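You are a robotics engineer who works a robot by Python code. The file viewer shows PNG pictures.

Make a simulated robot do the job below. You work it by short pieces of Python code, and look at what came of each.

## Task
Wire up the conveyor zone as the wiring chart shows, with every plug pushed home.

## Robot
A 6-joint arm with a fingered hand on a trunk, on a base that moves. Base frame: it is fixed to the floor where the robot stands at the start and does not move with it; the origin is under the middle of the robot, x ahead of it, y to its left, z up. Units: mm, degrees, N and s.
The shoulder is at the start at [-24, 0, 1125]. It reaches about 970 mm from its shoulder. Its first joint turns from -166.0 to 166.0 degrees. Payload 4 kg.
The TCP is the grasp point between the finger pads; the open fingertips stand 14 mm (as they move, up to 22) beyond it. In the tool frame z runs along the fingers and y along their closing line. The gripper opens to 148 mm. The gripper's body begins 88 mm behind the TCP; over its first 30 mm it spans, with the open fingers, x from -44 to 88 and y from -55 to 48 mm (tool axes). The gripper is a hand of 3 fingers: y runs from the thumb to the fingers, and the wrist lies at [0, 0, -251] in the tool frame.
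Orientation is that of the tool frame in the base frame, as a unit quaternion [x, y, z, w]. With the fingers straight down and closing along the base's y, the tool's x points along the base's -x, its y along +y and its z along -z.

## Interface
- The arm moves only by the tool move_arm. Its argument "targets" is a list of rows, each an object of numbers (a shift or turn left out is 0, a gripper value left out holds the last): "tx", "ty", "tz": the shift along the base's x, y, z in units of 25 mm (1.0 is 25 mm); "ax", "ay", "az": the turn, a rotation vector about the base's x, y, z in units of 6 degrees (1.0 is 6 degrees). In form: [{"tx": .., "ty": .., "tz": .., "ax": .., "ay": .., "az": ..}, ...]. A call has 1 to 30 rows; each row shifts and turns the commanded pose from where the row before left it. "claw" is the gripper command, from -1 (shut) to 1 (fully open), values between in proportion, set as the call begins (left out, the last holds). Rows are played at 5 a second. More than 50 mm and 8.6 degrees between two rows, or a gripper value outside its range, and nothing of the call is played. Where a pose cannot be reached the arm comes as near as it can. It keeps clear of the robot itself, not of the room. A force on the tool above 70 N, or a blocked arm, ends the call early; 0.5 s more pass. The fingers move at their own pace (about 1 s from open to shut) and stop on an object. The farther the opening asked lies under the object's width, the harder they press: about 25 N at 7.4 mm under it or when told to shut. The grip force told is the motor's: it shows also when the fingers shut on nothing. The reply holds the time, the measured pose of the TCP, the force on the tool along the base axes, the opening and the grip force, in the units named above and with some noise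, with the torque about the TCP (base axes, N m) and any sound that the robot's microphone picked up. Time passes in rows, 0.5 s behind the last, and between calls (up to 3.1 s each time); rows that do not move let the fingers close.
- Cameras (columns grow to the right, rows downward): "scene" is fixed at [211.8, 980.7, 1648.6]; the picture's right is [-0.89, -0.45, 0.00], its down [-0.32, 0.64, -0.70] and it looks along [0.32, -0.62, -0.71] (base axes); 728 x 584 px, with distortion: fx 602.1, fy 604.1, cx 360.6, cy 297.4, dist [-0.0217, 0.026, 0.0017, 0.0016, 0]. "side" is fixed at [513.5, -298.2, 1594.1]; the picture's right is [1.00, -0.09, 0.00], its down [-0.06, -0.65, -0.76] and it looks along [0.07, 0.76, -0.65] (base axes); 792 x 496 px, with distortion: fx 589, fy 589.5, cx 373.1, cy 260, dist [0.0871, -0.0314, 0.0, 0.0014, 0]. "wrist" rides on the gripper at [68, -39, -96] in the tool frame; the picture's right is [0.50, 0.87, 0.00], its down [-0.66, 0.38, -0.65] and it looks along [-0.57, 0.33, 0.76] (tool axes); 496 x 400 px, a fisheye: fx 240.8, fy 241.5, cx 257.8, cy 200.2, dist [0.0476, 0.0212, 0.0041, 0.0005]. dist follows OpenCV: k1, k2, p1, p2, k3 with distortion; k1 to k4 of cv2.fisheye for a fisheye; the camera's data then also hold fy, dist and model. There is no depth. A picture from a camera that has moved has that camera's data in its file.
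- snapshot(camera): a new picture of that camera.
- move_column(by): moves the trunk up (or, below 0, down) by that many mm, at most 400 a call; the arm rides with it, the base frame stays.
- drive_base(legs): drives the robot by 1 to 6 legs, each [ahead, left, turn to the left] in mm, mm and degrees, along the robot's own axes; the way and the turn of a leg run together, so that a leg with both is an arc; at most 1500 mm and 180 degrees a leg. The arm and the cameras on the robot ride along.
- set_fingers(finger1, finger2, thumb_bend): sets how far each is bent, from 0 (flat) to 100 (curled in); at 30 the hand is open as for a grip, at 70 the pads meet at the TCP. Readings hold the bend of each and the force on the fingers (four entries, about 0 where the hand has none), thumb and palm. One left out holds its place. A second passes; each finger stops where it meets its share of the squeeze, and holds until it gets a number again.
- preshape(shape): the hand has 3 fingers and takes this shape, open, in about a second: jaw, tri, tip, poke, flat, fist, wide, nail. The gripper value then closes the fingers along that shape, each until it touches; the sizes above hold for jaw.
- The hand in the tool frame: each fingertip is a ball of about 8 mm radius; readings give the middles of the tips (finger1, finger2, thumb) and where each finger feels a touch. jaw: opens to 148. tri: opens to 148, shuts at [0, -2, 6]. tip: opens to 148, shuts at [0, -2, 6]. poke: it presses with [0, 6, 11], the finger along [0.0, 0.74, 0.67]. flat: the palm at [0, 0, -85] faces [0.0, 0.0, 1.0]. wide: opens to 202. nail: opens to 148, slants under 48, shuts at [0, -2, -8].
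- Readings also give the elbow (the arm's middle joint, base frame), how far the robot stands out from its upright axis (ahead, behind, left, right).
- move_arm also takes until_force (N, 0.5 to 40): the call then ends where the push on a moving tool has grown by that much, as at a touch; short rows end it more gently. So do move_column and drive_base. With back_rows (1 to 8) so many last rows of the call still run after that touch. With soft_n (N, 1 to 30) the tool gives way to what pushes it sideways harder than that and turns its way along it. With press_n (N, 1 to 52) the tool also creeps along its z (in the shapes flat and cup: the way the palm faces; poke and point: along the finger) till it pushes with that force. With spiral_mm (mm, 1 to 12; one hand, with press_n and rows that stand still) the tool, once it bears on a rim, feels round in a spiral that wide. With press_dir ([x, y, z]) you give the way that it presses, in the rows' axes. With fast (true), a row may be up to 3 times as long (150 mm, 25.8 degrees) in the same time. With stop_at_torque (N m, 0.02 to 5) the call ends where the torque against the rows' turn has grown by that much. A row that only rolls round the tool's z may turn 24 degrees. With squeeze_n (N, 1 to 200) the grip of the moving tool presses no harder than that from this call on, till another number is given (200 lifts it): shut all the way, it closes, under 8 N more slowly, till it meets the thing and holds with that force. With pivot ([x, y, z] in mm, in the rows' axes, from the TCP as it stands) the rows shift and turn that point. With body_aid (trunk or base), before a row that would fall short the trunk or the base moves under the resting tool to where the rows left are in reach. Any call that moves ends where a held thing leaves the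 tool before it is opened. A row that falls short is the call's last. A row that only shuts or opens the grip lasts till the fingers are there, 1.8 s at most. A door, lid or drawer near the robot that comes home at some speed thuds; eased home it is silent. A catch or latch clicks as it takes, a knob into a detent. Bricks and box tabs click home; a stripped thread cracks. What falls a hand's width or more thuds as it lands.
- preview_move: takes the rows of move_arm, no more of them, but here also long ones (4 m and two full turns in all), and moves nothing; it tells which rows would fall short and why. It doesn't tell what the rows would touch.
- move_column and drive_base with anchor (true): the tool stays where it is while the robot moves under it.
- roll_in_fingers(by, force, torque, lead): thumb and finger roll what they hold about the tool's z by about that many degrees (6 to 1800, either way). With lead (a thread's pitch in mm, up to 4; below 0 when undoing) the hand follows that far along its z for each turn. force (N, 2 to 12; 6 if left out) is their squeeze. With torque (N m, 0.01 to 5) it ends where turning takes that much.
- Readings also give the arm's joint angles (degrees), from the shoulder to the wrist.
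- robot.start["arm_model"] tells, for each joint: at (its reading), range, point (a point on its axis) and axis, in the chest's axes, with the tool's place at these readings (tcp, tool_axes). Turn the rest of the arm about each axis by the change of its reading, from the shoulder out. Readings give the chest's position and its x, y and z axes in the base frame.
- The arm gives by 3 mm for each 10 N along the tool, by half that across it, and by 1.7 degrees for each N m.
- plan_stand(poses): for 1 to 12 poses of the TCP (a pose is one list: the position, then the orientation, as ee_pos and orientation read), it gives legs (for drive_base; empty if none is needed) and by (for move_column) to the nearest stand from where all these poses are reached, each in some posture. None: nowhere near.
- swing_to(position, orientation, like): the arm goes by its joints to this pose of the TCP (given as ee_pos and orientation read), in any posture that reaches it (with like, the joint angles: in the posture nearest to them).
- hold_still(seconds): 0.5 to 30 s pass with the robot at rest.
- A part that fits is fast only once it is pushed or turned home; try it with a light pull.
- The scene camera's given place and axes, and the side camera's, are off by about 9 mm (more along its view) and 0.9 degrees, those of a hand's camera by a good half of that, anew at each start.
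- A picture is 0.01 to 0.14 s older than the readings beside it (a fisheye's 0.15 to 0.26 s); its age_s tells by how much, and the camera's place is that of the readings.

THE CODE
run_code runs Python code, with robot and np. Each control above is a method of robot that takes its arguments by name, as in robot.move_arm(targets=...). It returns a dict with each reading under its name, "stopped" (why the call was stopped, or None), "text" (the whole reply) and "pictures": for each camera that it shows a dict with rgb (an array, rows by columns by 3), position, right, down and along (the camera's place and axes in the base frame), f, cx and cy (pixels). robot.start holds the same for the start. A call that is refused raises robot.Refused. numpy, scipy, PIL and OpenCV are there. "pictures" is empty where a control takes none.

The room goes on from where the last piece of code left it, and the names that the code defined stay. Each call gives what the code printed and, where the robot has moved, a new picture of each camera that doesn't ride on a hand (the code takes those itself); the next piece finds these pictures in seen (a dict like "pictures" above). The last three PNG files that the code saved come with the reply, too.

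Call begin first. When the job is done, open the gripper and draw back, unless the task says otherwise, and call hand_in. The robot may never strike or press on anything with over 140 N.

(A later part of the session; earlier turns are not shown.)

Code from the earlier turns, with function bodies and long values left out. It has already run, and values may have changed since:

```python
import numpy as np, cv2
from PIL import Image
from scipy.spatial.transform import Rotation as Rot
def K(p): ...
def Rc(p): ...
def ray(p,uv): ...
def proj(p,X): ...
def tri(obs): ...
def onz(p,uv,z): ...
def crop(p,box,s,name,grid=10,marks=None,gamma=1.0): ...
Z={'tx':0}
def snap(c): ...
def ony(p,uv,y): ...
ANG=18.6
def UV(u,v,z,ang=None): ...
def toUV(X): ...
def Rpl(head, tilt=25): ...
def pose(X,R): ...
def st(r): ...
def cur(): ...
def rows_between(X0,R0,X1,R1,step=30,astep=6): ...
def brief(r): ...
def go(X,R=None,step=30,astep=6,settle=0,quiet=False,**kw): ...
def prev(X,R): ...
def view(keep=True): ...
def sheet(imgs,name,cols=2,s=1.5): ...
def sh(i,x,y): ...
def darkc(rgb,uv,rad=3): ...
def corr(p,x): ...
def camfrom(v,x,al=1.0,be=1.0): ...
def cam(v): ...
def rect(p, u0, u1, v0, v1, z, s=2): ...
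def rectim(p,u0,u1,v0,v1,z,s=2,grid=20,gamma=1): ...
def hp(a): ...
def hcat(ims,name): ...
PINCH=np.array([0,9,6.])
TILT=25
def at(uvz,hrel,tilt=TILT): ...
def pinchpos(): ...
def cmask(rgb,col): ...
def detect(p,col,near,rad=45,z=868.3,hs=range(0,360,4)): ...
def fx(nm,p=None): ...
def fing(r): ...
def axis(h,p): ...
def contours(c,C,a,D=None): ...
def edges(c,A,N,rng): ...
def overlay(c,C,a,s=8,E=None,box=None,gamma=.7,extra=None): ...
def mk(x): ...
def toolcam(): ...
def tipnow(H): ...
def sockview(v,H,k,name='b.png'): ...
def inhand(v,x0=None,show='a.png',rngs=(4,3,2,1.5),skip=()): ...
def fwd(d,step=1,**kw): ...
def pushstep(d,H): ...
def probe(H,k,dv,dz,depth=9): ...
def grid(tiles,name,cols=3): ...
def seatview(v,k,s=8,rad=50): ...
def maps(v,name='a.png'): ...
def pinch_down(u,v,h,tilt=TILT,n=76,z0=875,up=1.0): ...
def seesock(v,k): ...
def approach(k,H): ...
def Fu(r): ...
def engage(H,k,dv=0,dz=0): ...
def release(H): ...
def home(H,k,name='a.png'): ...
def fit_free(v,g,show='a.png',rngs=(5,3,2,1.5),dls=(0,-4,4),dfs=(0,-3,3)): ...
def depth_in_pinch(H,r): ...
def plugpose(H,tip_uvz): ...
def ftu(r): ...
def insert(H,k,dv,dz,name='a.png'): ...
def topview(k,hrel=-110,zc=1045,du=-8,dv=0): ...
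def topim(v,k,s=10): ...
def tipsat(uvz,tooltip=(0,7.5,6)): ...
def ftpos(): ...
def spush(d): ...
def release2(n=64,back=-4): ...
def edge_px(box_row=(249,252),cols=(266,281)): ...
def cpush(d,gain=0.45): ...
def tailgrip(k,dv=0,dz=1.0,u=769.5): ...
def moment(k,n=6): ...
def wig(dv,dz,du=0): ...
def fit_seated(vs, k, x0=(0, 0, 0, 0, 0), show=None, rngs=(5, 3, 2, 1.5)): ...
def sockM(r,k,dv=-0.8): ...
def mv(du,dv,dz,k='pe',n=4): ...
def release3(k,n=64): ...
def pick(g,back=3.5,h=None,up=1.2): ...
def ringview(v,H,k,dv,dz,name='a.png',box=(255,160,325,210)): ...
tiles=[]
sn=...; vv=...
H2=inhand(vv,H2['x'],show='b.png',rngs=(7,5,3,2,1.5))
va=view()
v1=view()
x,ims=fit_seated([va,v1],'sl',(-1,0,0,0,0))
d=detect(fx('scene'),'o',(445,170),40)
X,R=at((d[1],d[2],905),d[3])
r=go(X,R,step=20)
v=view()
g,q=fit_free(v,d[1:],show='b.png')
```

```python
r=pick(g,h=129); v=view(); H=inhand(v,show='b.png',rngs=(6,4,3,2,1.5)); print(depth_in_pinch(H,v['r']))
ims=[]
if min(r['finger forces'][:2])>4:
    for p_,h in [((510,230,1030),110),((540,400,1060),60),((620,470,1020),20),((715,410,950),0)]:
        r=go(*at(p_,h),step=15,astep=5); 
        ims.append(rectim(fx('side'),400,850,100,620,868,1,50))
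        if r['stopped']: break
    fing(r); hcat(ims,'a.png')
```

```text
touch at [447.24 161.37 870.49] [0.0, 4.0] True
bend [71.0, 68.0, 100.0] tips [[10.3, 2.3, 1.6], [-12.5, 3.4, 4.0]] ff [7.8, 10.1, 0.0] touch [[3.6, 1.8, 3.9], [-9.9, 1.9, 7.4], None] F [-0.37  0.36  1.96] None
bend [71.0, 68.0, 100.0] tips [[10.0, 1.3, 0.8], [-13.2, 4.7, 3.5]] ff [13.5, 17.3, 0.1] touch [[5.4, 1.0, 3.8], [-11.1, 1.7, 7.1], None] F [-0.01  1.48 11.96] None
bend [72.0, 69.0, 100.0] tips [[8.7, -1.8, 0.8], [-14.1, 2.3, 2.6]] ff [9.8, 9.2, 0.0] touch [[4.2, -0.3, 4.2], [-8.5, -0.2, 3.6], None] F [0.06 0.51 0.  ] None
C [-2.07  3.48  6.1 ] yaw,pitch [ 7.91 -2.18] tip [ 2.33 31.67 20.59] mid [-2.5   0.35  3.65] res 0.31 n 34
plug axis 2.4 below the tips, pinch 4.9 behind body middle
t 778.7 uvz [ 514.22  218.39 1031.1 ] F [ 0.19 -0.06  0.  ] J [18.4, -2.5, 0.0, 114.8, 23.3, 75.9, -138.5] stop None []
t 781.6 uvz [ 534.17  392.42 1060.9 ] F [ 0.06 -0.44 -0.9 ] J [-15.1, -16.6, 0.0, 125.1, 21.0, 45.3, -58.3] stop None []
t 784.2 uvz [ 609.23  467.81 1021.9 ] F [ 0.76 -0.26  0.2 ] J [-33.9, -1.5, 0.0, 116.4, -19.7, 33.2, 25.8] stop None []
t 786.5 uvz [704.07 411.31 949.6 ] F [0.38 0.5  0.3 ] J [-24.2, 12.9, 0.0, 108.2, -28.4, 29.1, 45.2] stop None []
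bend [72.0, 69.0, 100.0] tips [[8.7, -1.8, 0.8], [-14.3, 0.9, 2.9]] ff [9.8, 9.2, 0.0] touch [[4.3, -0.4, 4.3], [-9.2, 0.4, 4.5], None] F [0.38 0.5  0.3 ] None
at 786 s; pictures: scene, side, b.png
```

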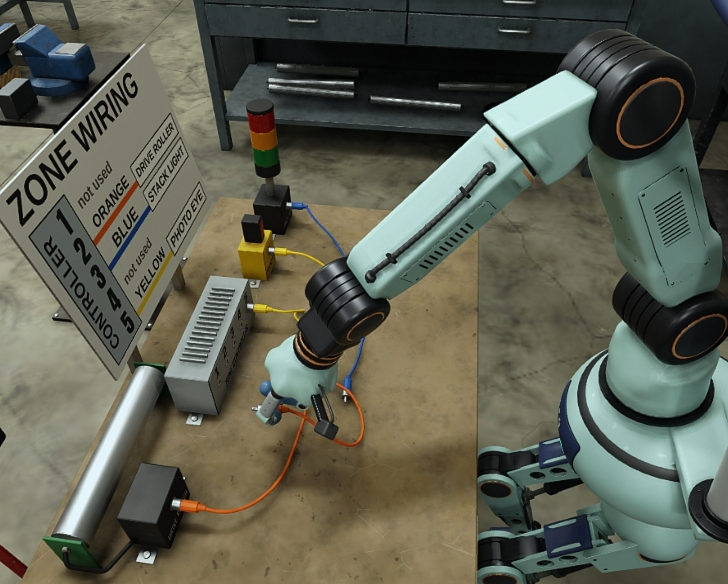

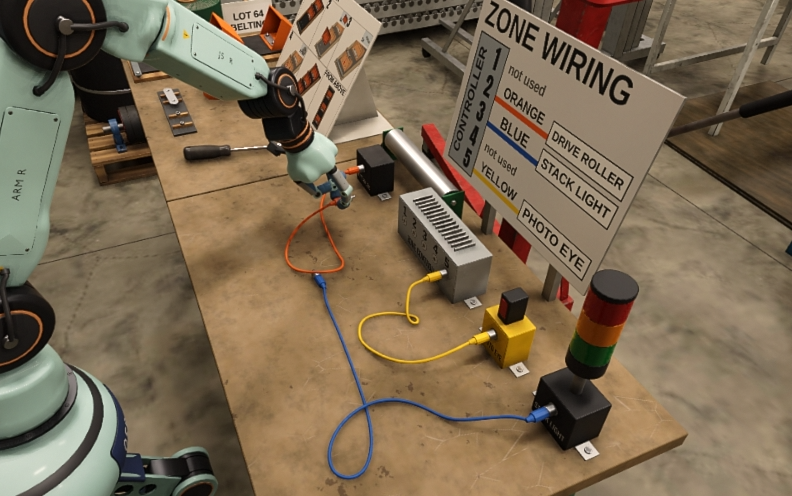

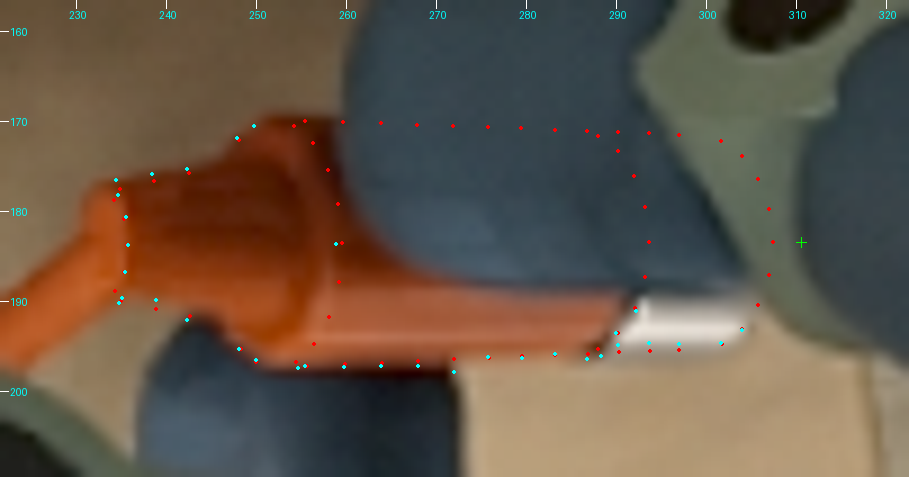

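```python
def atr(uvz,h,roll=-0.8):
    R=Rot.from_rotvec(axis(ANG+h,0)*np.radians(roll)).as_matrix()@Rpl(ANG+h,TILT); return UV(*uvz)-R@PINCH,R
def pick(g,back=3.0,h=None):
    hh=np.radians(g[2]); u,v_=g[0]-back*np.cos(hh),g[1]-back*np.sin(hh); h=g[2] if h is None else h
    r=go(*atr((u,v_,875),h),step=8,quiet=True,settle=1)
    if max(abs(b-62) for b in r['bend'][:2])>0: r=st(robot.set_fingers(finger1=62,finger2=62))
    r=st(robot.move_arm(targets=[{'tz':-0.03}]*12,until_force=2.5)); ff=r['finger forces'][:2]; print('touch at',pinchpos(),ff,bool(r['stopped']))
    r=st(robot.move_arm(targets=[{'tz':(1.1+0.3*sum(ff))/25},Z])); print(pinchpos(),r['finger forces'][:2])
    r=st(robot.set_fingers(finger1=76,finger2=76)); fing(r)
    r=st(robot.move_arm(targets=[{'tz':-0.04}]*3)); 
    r=st(robot.set_fingers(finger1=80,finger2=80)); fing(r)
    r=st(robot.move_arm(targets=[{'tz':0.15}]*6)); fing(r)
    return r
def setdown(u,v_,h):
    r=go(*at((u,v_,882),h),step=10,quiet=True)
    r=st(robot.move_arm(targets=[{'tz':-0.06}]*12,until_force=3)); print(pinchpos())
    r=st(robot.move_arm(targets=[{'tz':0.04}]))
    r=st(robot.set_fingers(finger1=62,finger2=62)); return r
setdown(735,410,-5)
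v=view(); p_=pinchpos(); g,q=fit_free(v,(p_[0]-2,p_[1]-2,2),show='b.png')
if q>110:
    r=pick(g); v=view(); H=inhand(v,rngs=(6,4,3,2,1.5)); print(depth_in_pinch(H,v['r']))
```

```text
[735.59 407.79 870.02]
free fit [731.   411.73  -1.79] res 0.30 q 128
touch at [727.24 413.3  869.02] [0.8, 0.0] True
[727.77 411.41 871.1 ] [0.0, 0.1]
bend [70.0, 69.0, 100.0] tips [[11.1, 1.8, 3.0], [-11.8, 2.6, 3.9]] ff [8.6, 9.1, 0.0] touch [[6.2, 2.5, 4.5], [-6.8, 2.3, 4.9], None] F [ 0.33 -0.03  0.68] None
bend [70.0, 69.0, 100.0] tips [[11.1, 1.8, 3.0], [-11.7, 2.1, 3.6]] ff [11.7, 12.8, 0.0] touch [[5.7, 1.2, 4.1], [-6.6, 0.9, 5.6], None] F [ 0.42 -0.33  6.57] None
bend [70.0, 70.0, 100.0] tips [[11.1, 1.1, 2.4], [-11.7, 0.3, 3.2]] ff [9.5, 9.8, 0.0] touch [[5.6, -0.1, 3.7], [-6.9, -0.3, 3.6], None] F [0.16 0.16 0.2 ] None
C [-0.12  2.27  6.18] yaw,pitch [ 1.57 -1.81] tip [ 0.76 30.82 20.6 ] mid [-0.1   0.    4.05] res 0.27 n 41
plug axis 2.3 below the tips, pinch 2.9 behind body middle
at 803 s; pictures: scene, side, b.png, a.png
```

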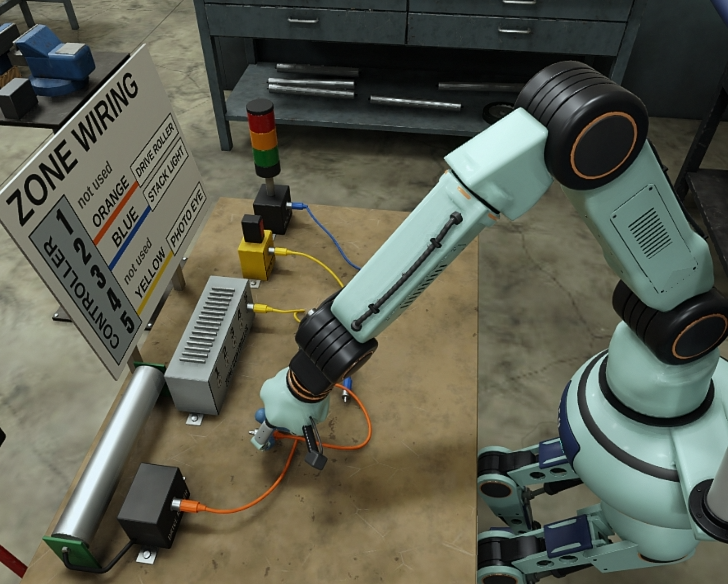

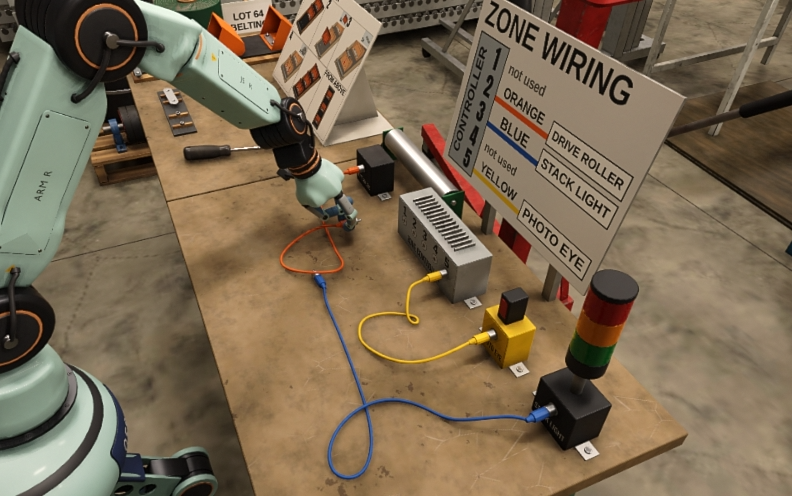

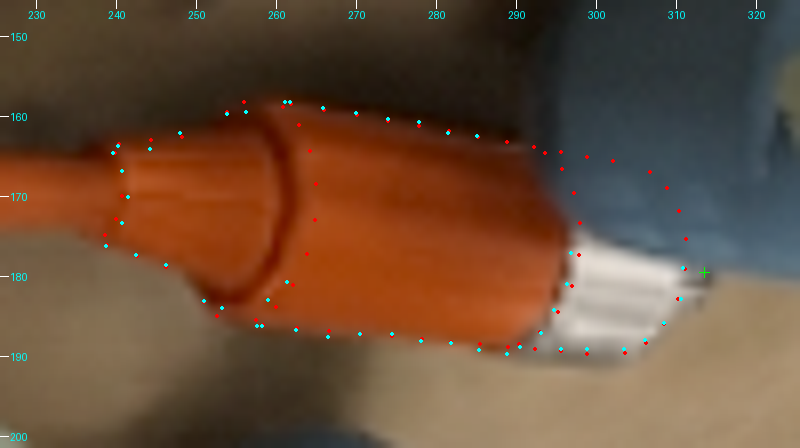

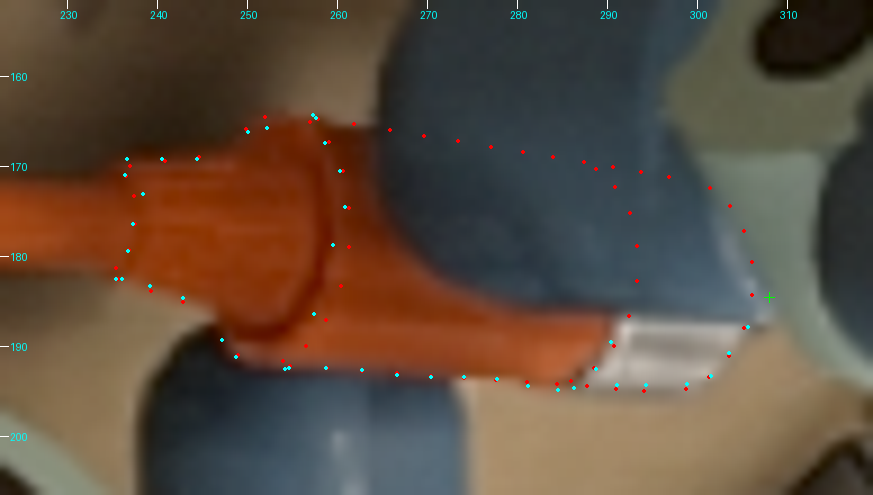

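```python
import inspect
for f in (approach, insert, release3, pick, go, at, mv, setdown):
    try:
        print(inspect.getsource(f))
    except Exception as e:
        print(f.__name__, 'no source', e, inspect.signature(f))
print(H)
print(pinchpos())
v=view()
from PIL import Image
Image.fromarray(v['wrist']['rgb']).save('/tmp/w.png')
Image.fromarray(v['scene']['rgb']).save('/tmp/sc.png')
Image.fromarray(v['side']['rgb']).save('/tmp/sd.png')
```

```text
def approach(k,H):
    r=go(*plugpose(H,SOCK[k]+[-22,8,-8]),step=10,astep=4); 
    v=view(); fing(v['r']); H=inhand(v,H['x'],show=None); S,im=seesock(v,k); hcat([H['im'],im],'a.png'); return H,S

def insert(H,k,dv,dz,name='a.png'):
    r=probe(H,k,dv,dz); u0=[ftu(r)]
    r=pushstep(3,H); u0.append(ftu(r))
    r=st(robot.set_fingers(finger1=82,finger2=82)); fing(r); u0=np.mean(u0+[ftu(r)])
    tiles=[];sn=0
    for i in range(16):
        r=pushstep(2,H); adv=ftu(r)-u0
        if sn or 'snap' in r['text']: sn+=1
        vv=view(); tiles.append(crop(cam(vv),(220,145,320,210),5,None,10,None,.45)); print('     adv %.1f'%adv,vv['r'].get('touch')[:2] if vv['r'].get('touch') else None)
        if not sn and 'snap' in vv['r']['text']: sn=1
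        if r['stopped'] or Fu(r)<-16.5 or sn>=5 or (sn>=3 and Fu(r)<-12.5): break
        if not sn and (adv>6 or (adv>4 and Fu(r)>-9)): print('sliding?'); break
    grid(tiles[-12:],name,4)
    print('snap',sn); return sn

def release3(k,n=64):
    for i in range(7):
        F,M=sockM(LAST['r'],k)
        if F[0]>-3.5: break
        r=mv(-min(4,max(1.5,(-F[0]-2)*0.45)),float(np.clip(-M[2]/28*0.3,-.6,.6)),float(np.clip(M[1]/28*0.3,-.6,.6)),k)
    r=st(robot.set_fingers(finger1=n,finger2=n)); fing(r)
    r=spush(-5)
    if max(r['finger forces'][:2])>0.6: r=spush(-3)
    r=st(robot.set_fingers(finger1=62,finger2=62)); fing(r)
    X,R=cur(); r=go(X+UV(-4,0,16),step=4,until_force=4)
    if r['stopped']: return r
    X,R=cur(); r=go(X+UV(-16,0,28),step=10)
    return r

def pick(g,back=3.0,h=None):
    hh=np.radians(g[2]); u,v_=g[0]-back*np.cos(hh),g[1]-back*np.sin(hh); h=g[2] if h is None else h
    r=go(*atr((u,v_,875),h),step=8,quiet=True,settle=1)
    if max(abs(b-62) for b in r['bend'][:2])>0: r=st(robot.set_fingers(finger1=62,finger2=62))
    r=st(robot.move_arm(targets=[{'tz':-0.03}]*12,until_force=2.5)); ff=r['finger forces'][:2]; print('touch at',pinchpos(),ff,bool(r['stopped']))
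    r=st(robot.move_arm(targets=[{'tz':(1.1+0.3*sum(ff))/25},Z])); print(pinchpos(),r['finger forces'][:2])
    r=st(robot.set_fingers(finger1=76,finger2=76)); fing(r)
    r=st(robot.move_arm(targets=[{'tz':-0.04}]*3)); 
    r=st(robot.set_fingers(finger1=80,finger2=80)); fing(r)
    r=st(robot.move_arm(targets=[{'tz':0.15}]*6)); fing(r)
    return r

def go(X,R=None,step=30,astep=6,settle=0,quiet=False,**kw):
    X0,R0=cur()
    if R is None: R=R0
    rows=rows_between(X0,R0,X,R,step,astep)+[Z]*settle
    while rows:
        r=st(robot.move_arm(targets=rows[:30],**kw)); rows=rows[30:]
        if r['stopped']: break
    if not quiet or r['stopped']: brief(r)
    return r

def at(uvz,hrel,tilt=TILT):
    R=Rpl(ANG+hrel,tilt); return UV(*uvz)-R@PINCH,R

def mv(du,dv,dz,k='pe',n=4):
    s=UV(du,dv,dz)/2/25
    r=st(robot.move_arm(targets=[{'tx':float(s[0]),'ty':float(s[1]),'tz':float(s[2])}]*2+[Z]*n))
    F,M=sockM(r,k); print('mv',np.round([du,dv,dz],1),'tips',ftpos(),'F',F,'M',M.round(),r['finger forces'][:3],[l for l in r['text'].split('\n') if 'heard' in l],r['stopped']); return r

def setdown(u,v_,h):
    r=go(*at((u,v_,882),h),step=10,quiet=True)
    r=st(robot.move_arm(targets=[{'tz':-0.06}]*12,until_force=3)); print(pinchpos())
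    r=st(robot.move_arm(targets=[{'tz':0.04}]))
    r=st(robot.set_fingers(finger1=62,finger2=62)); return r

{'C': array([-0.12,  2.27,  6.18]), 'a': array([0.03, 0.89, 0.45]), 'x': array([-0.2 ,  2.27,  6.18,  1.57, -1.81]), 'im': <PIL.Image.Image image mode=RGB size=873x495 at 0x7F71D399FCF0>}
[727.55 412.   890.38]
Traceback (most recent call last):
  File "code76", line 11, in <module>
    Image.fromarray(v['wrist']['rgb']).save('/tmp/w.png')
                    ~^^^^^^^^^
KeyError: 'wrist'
at 803 s; pictures: scene, side
```

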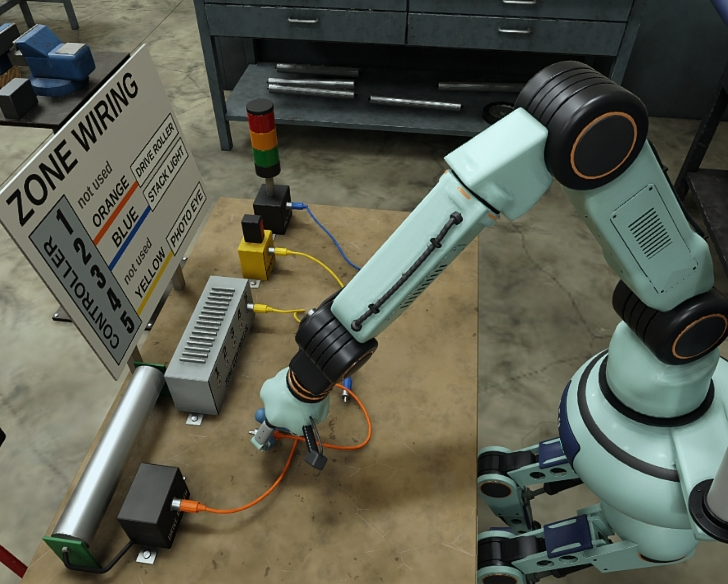

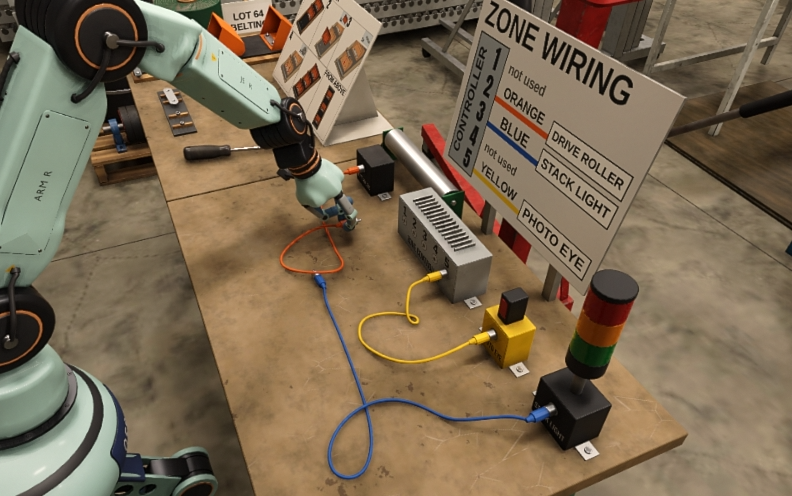

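```python
print(list(v.keys()))
r=go(*at((735,320,915),0),step=12)
H,S=approach('s2',H)
```

```text
['w', 'X', 'R', 'r', 'scene', 'side']
t 805.1 uvz [724.36 321.13 917.2 ] F [ 0.09 -0.03  0.  ] J [-12.2, 14.6, 0.0, 111.5, -20.9, 20.2, 29.6] stop None []
t 806.3 uvz [756.38 313.73 906.9 ] F [-0.47 -0.16 -0.7 ] J [-10.6, 18.8, 0.0, 106.1, -19.1, 20.8, 27.5] stop None []
bend [70.0, 70.0, 100.0] tips [[11.1, 1.1, 2.4], [-11.7, 0.3, 3.2]] ff [9.3, 9.7, 0.1] touch [[5.8, -0.2, 3.5], [-7.3, -0.7, 3.4], None] F [-0.24  0.14 -0.4 ] None
C [-0.49  2.35  6.63] yaw,pitch [ 0.48 -0.81] tip [-0.22 31.16 20.56] mid [-0.75 -0.45  3.45] res 0.25 n 44
socket seen [ 0.    0.54 -0.44] px [ 0.18 -1.  ]
at 807 s; pictures: scene, side, a.png
```

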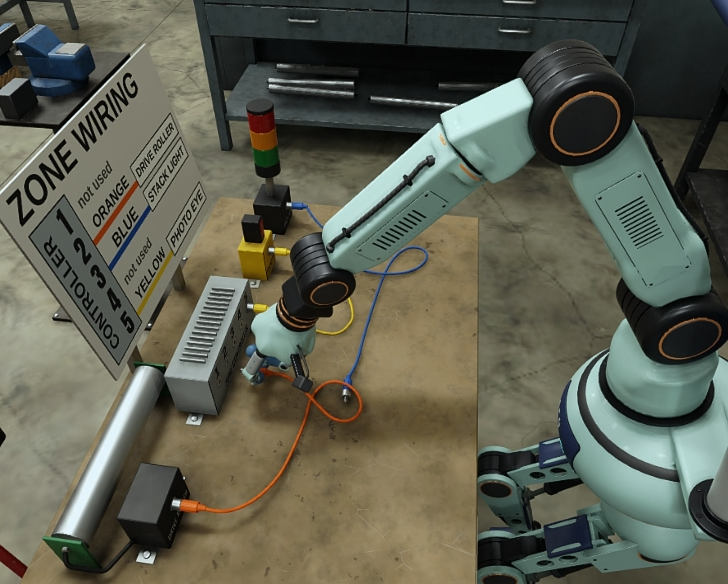

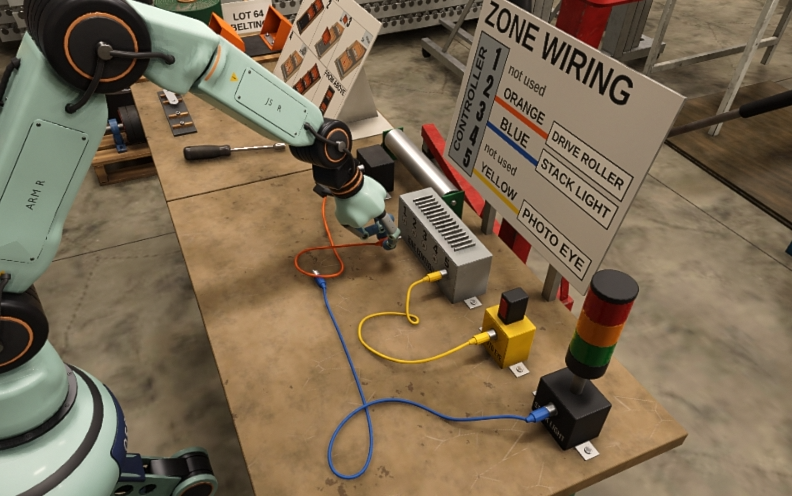

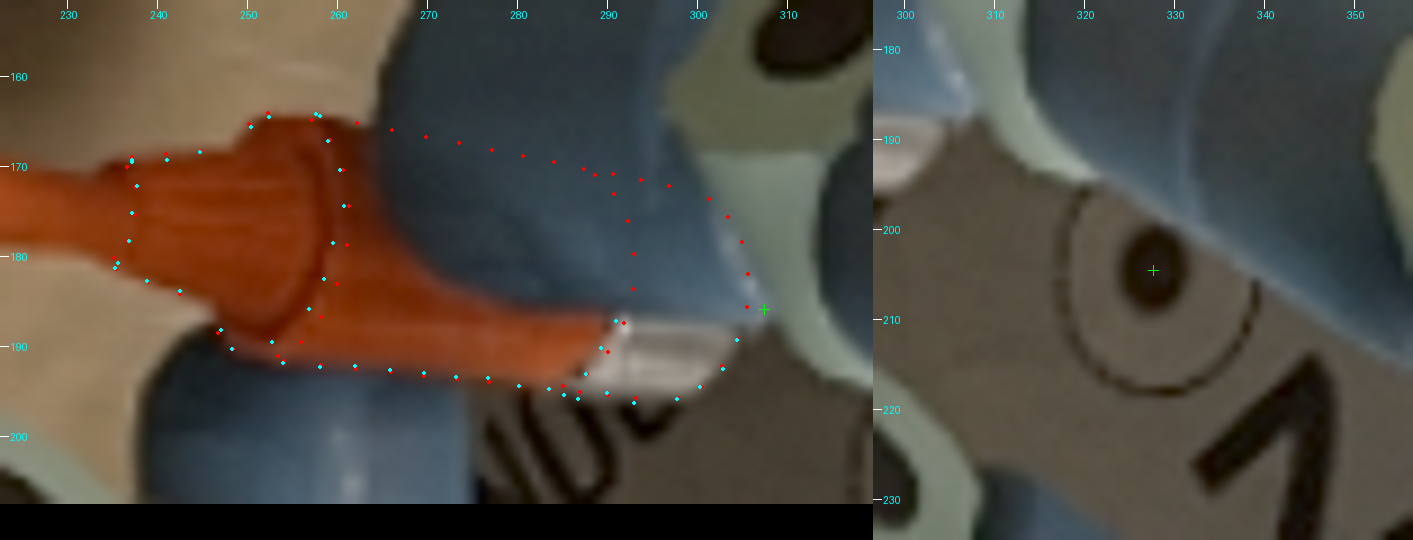

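```python
v=view()
p=cam(v)
im=Image.fromarray(p['rgb']).resize((1488,1200),Image.LANCZOS)
from PIL import ImageDraw
d=ImageDraw.Draw(im)
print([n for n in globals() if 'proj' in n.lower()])
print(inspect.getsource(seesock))
im.rotate(180).save('a.png')
```

```text
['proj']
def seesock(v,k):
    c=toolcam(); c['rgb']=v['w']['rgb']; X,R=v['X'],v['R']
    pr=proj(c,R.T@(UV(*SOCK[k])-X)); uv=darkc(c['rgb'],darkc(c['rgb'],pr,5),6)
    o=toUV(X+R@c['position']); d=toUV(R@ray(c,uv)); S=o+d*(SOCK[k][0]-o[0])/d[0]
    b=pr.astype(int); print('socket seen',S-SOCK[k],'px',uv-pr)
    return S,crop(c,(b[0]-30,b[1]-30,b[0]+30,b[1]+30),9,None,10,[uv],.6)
at 807 s; pictures: scene, side, a.png
```

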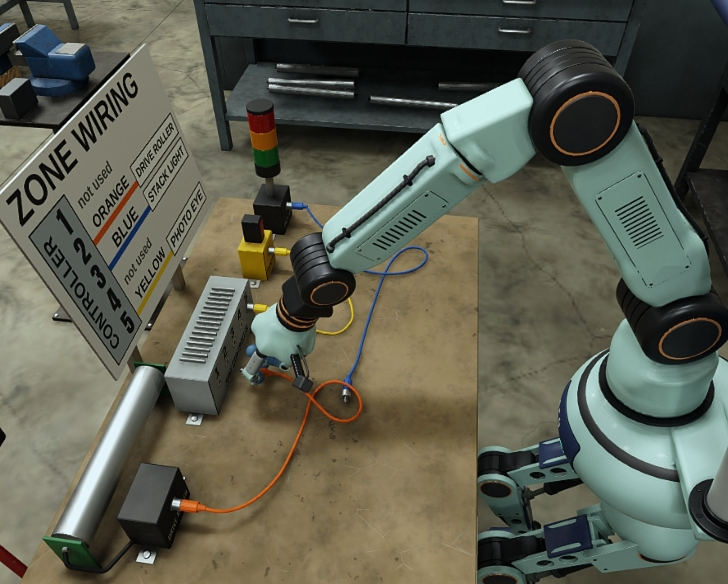

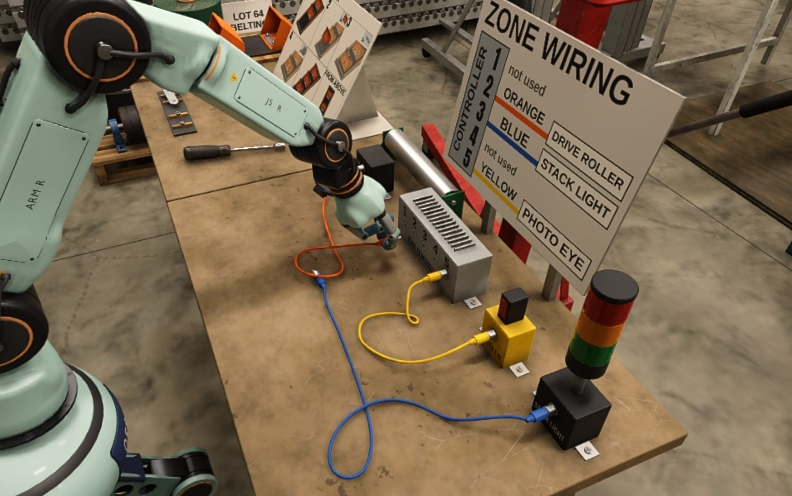

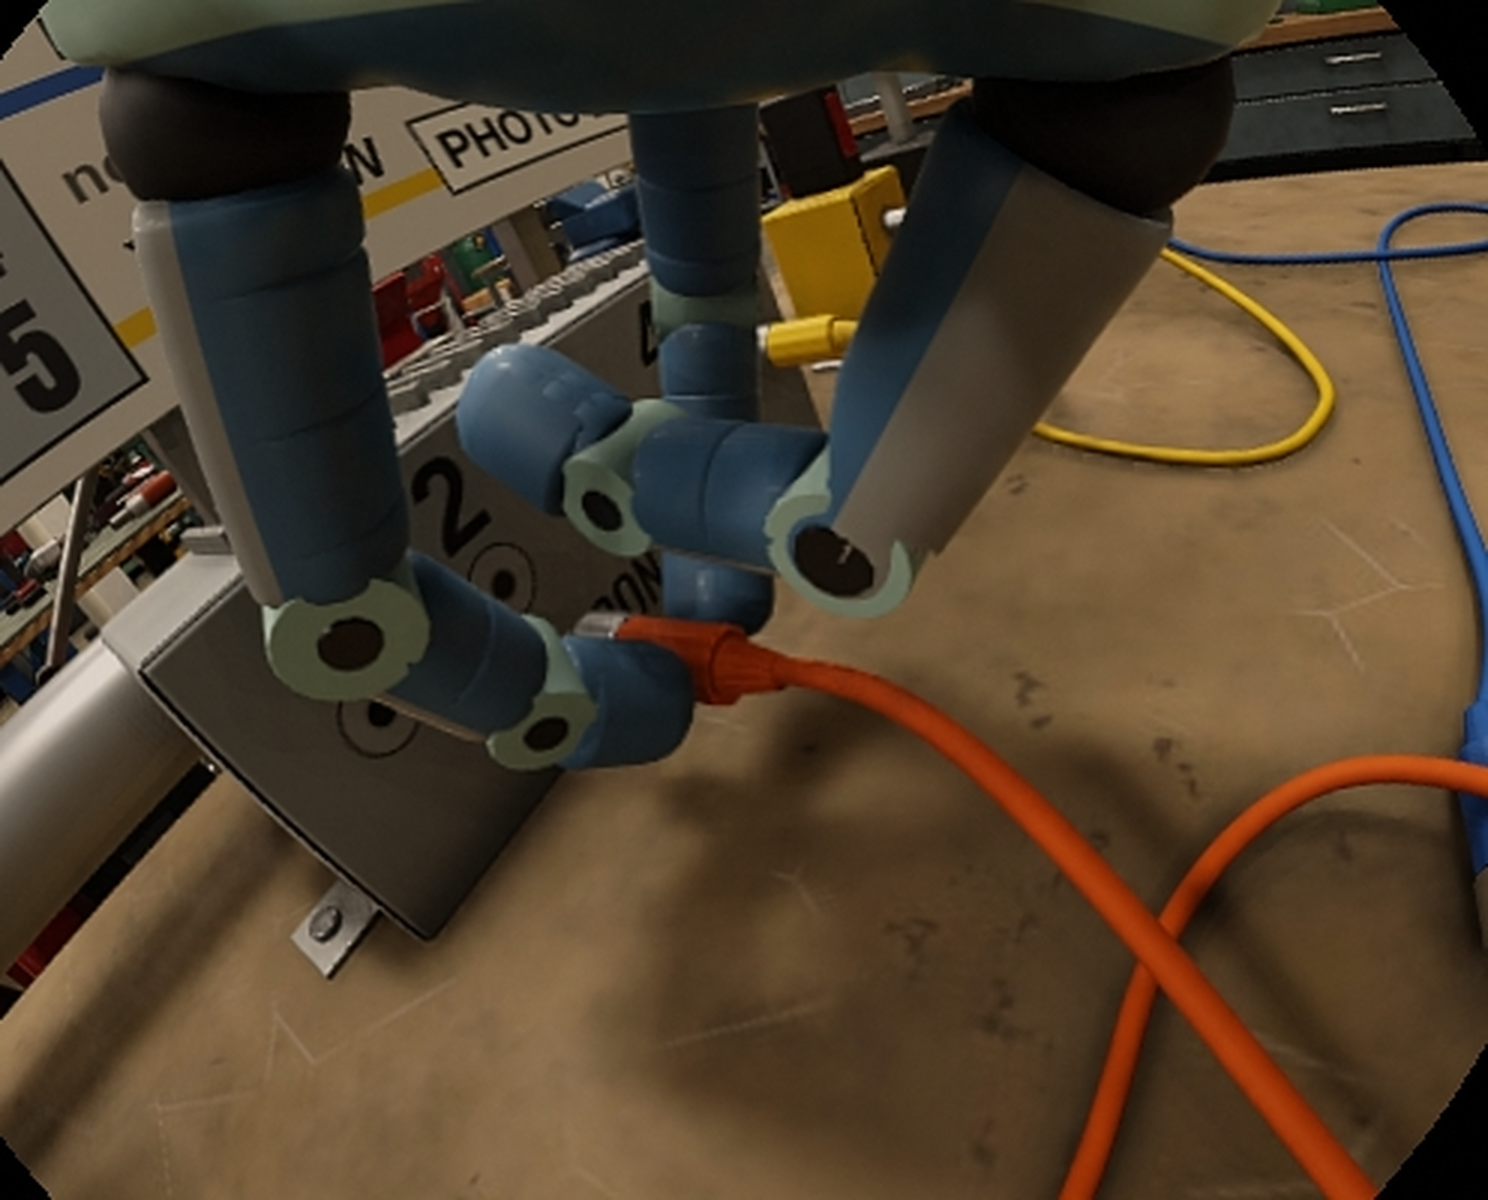

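```python
sn=insert(H,'s2',0.27,-0.22)
```

```text
probe 0.27 -0.22 tip [ 4.73 -0.9   0.71] F [-1.05  0.2  -0.21] contact u 4.0 True
tip [821.03 304.65 912.25] F [-4.84 -0.11  0.39] ft [-0.5 -2.3  1.8] ff [10.3, 10.4] [] None
bend [71.0, 71.0, 100.0] tips [[10.6, -2.3, 0.6], [-12.3, -2.6, 1.7]] ff [12.7, 12.5, 0.0] touch [[5.8, -3.3, 3.5], [-7.1, -3.3, 3.6], None] F [-3.49  0.14  0.56] None
tip [822.32 305.05 912.75] F [-5.8   0.03  1.08] ft [-0.4 -2.9  0.4] ff [12.1, 12.7] [] None
     adv 0.2 [[6.0, -4.5, 3.5], [-7.1, -3.2, 2.4]]
tip [824.07 305.84 912.75] F [-6.45 -0.22  0.68] ft [-0.4 -2.9  0.4] ff [12.1, 12.6] [] None
     adv 2.0 [[6.1, -3.5, 2.8], [-6.3, -3.7, 1.8]]
tip [825.29 306.04 912.99] F [-7.94  0.23  1.  ] ft [-0.5  -3.8   0.55] ff [12.4, 12.8] [] None
     adv 2.5 [[5.8, -4.8, 2.4], [-7.0, -5.1, 2.3]]
tip [825.53 302.73 912.08] F [-8.9  -0.    1.23] ft [-0.9  -4.8   0.75] ff [12.7, 12.8] [] None
     adv 1.9 [[5.8, -4.3, 2.7], [-7.3, -4.5, 2.2]]
tip [828.48 303.95 911.88] F [-10.52   0.19   1.45] ft [-0.1  -5.15  0.45] ff [13.1, 13.1] [] None
     adv 4.4 [[6.1, -5.5, 2.1], [-7.2, -6.1, 0.6]]
tip [828.81 305.1  911.38] F [-11.66   0.42   1.74] ft [-0.3 -5.9 -0.4] ff [13.5, 13.4] [] None
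     adv 3.7 [[6.3, -7.7, 2.1], [-7.3, -6.8, 1.8]]
tip [830.04 304.05 913.38] F [-13.41  -0.22   2.  ] ft [ 0.1  -7.15 -0.4 ] ff [13.7, 13.6] [] None
     adv 3.8 [[5.4, -8.2, 1.5], [-7.0, -7.8, 1.4]]
tip [834.42 305.59 911.84] F [-11.02  -0.06   1.47] ft [ 0.1  -6.9  -1.25] ff [13.7, 13.9] ['heard: snap'] None
     adv 8.0 [[5.4, -8.4, 1.4], [-6.5, -8.4, 0.5]]
tip [835.1  304.91 911.87] F [-11.43  -0.1    0.49] ft [ 0.1  -6.9  -1.25] ff [13.5, 13.6] [] None
     adv 8.7 [[6.3, -7.5, 0.9], [-6.9, -8.3, 0.8]]
tip [835.92 304.84 910.57] F [-13.69   0.62   0.69] ft [ 0.1  -6.9  -1.25] ff [14.2, 12.9] [] None
     adv 9.5 [[6.6, -8.4, 2.0], [-5.8, -8.1, 0.9]]
snap 3
at 832 s; pictures: scene, side, a.png
```

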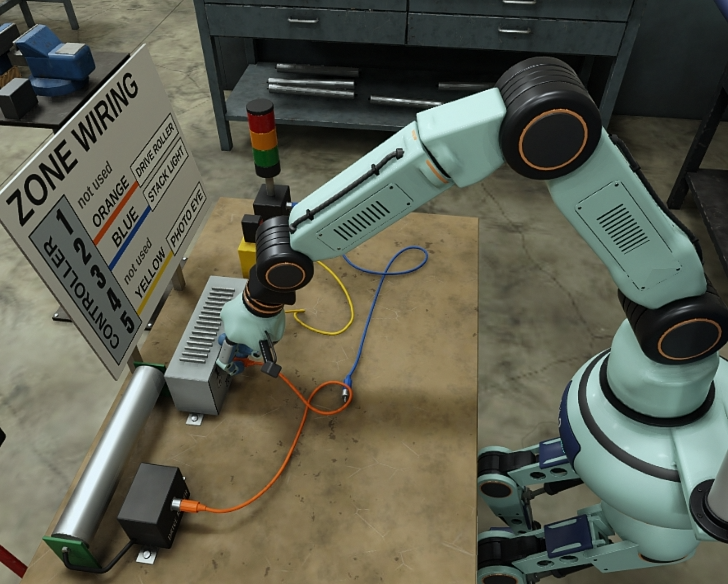

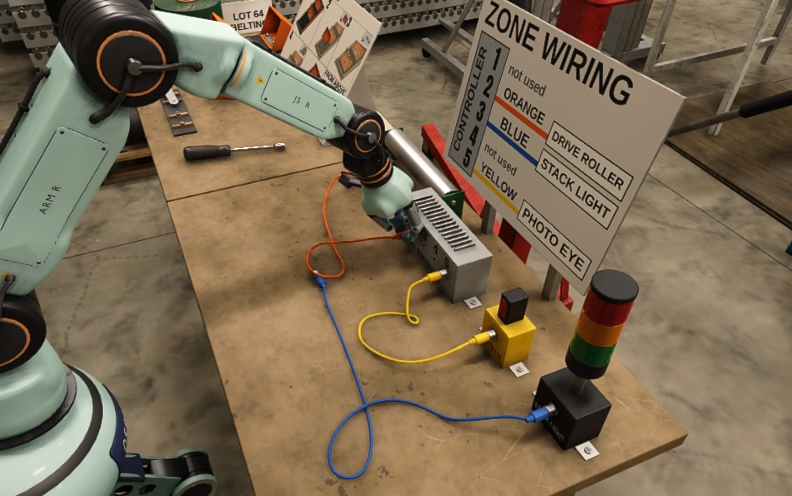

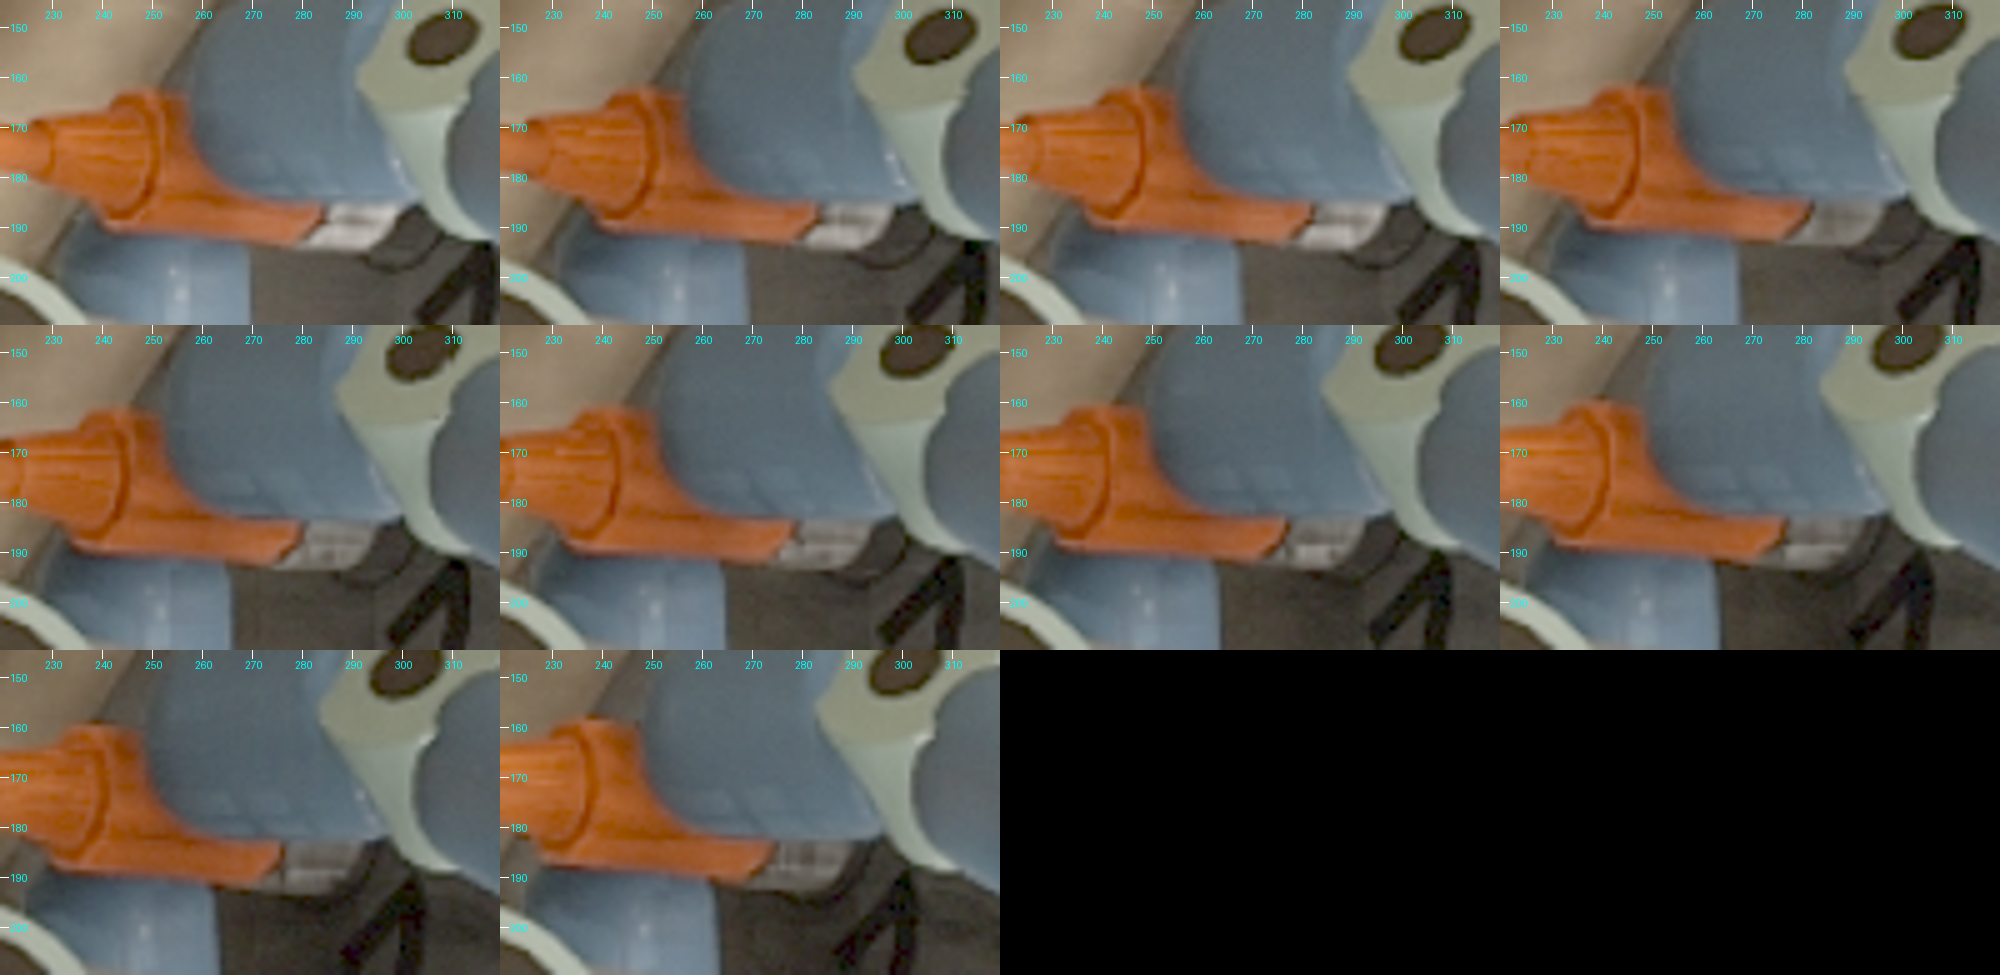

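```python
r=mv(1,0,0,'s2')
r=release3('s2')
X,R=topview('s2',du=-6)
r=go(X+UV(-30,0,50),R,step=15); r=go(X,R,step=10,settle=2)
v=view(); im=topim(v,'s2'); 
print(type(im)); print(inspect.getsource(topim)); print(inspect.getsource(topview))
im.save('a.png')
```

```text
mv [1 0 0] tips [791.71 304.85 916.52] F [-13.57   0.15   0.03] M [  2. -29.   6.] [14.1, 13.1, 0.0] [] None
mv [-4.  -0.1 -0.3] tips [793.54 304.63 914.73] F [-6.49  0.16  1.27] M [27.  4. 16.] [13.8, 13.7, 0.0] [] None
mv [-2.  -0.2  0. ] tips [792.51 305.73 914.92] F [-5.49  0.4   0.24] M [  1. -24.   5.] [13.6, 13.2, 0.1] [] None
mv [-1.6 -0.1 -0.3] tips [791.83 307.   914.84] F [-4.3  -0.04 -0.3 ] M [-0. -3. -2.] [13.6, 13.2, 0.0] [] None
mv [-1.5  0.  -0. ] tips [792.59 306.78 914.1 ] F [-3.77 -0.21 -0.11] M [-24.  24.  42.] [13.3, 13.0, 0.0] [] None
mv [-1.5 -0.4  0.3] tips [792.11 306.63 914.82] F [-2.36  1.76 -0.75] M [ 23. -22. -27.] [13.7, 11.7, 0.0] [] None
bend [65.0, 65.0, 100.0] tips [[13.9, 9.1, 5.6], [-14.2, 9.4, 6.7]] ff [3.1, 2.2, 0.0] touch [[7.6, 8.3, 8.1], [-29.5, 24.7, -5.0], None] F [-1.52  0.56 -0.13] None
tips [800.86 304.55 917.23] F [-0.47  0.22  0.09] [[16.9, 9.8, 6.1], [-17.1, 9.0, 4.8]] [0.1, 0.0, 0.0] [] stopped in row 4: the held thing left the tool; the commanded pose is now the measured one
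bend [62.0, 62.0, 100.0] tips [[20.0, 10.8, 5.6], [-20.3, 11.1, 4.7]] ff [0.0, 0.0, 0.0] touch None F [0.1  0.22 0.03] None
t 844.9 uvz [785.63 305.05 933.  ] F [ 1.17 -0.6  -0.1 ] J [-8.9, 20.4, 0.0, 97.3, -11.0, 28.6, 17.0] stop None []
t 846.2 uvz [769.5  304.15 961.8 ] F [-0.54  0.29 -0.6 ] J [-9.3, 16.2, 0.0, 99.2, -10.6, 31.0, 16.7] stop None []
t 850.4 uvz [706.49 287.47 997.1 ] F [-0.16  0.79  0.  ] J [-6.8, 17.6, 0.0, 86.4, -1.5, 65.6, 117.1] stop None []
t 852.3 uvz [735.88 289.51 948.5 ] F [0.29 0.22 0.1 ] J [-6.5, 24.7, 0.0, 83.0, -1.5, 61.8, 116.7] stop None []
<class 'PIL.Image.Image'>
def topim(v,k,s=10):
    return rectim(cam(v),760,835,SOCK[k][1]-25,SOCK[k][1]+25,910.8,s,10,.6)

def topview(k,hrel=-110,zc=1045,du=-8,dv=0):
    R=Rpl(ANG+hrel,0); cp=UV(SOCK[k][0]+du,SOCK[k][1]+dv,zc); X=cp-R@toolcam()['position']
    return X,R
at 853 s; pictures: scene, side, a.png
```

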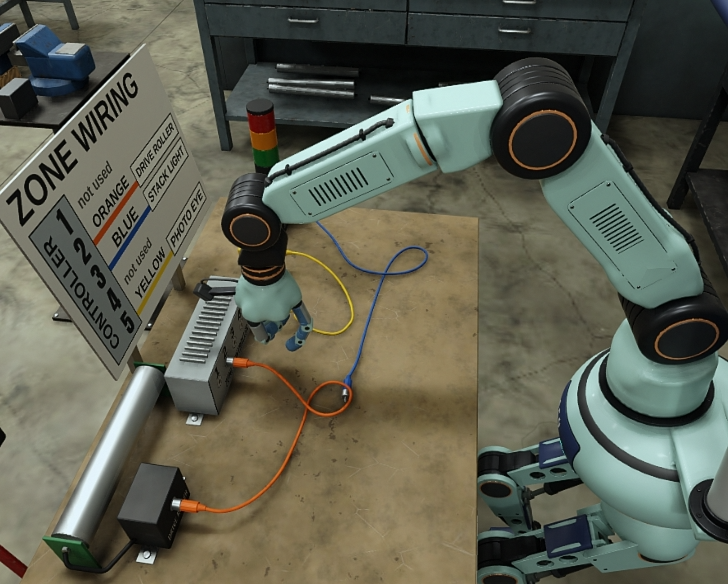

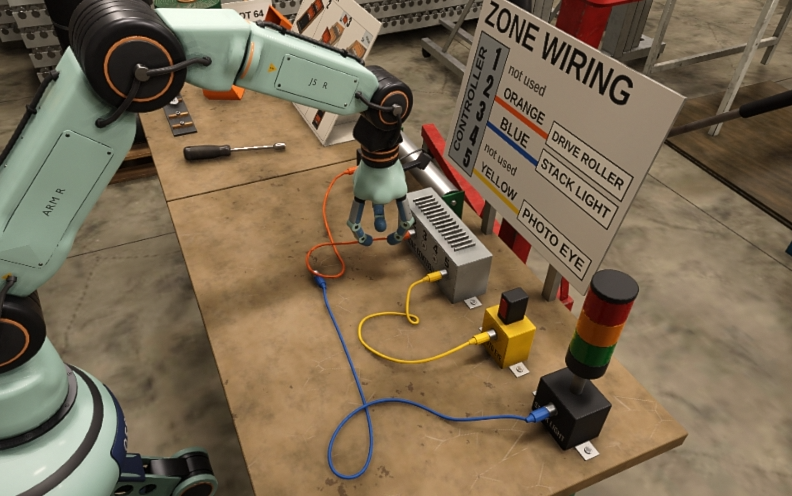

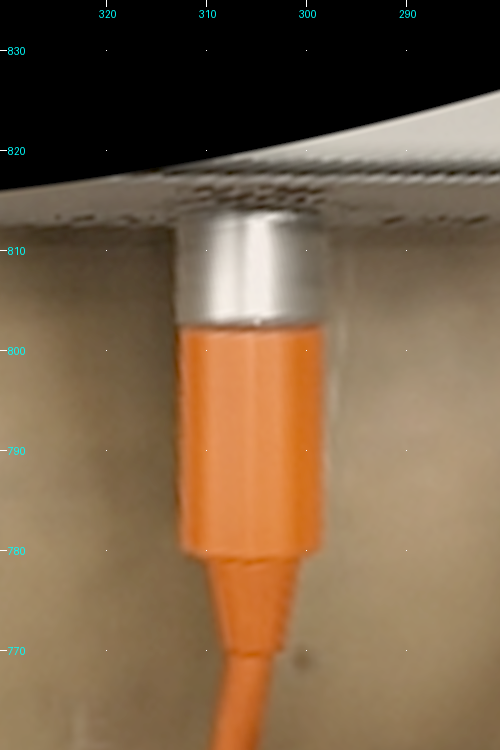

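```python
X0,R0=cur(); r=go(X0+UV(-20,0,45),step=15,quiet=True)
X,R=topview('dr',du=-6)
print(prev(X+UV(-20,0,45),R))
r=go(X+UV(-20,0,45),R,step=25); r=go(X,R,step=10,settle=2)
v=view(); im=topim(v,'dr'); im.save('a.png')
print(detect(fx('scene'),'b',(630,295),40))
```

```text
every row is in reach
fingertips at the last pose, as now bent (base frame): [[530.0, 716.0, 986.0], [490.0, 717.0, 987.0], [509.0, 699.0, 1030.0]]
t 856.5 uvz [716.16 527.21 992.  ] F [-0.73  0.03  0.5 ] J [-30.8, 32.7, 0.0, 63.5, -5.4, 74.9, 141.4] stop None []
t 858.1 uvz [736.15 527.66 945.7 ] F [-0.02 -0.24  0.28] J [-29.4, 37.6, 0.0, 61.9, -5.2, 71.5, 140.3] stop None []
(0.6412751078605652, np.int64(624), np.int64(292), 88)
at 859 s; pictures: scene, side, a.png
```

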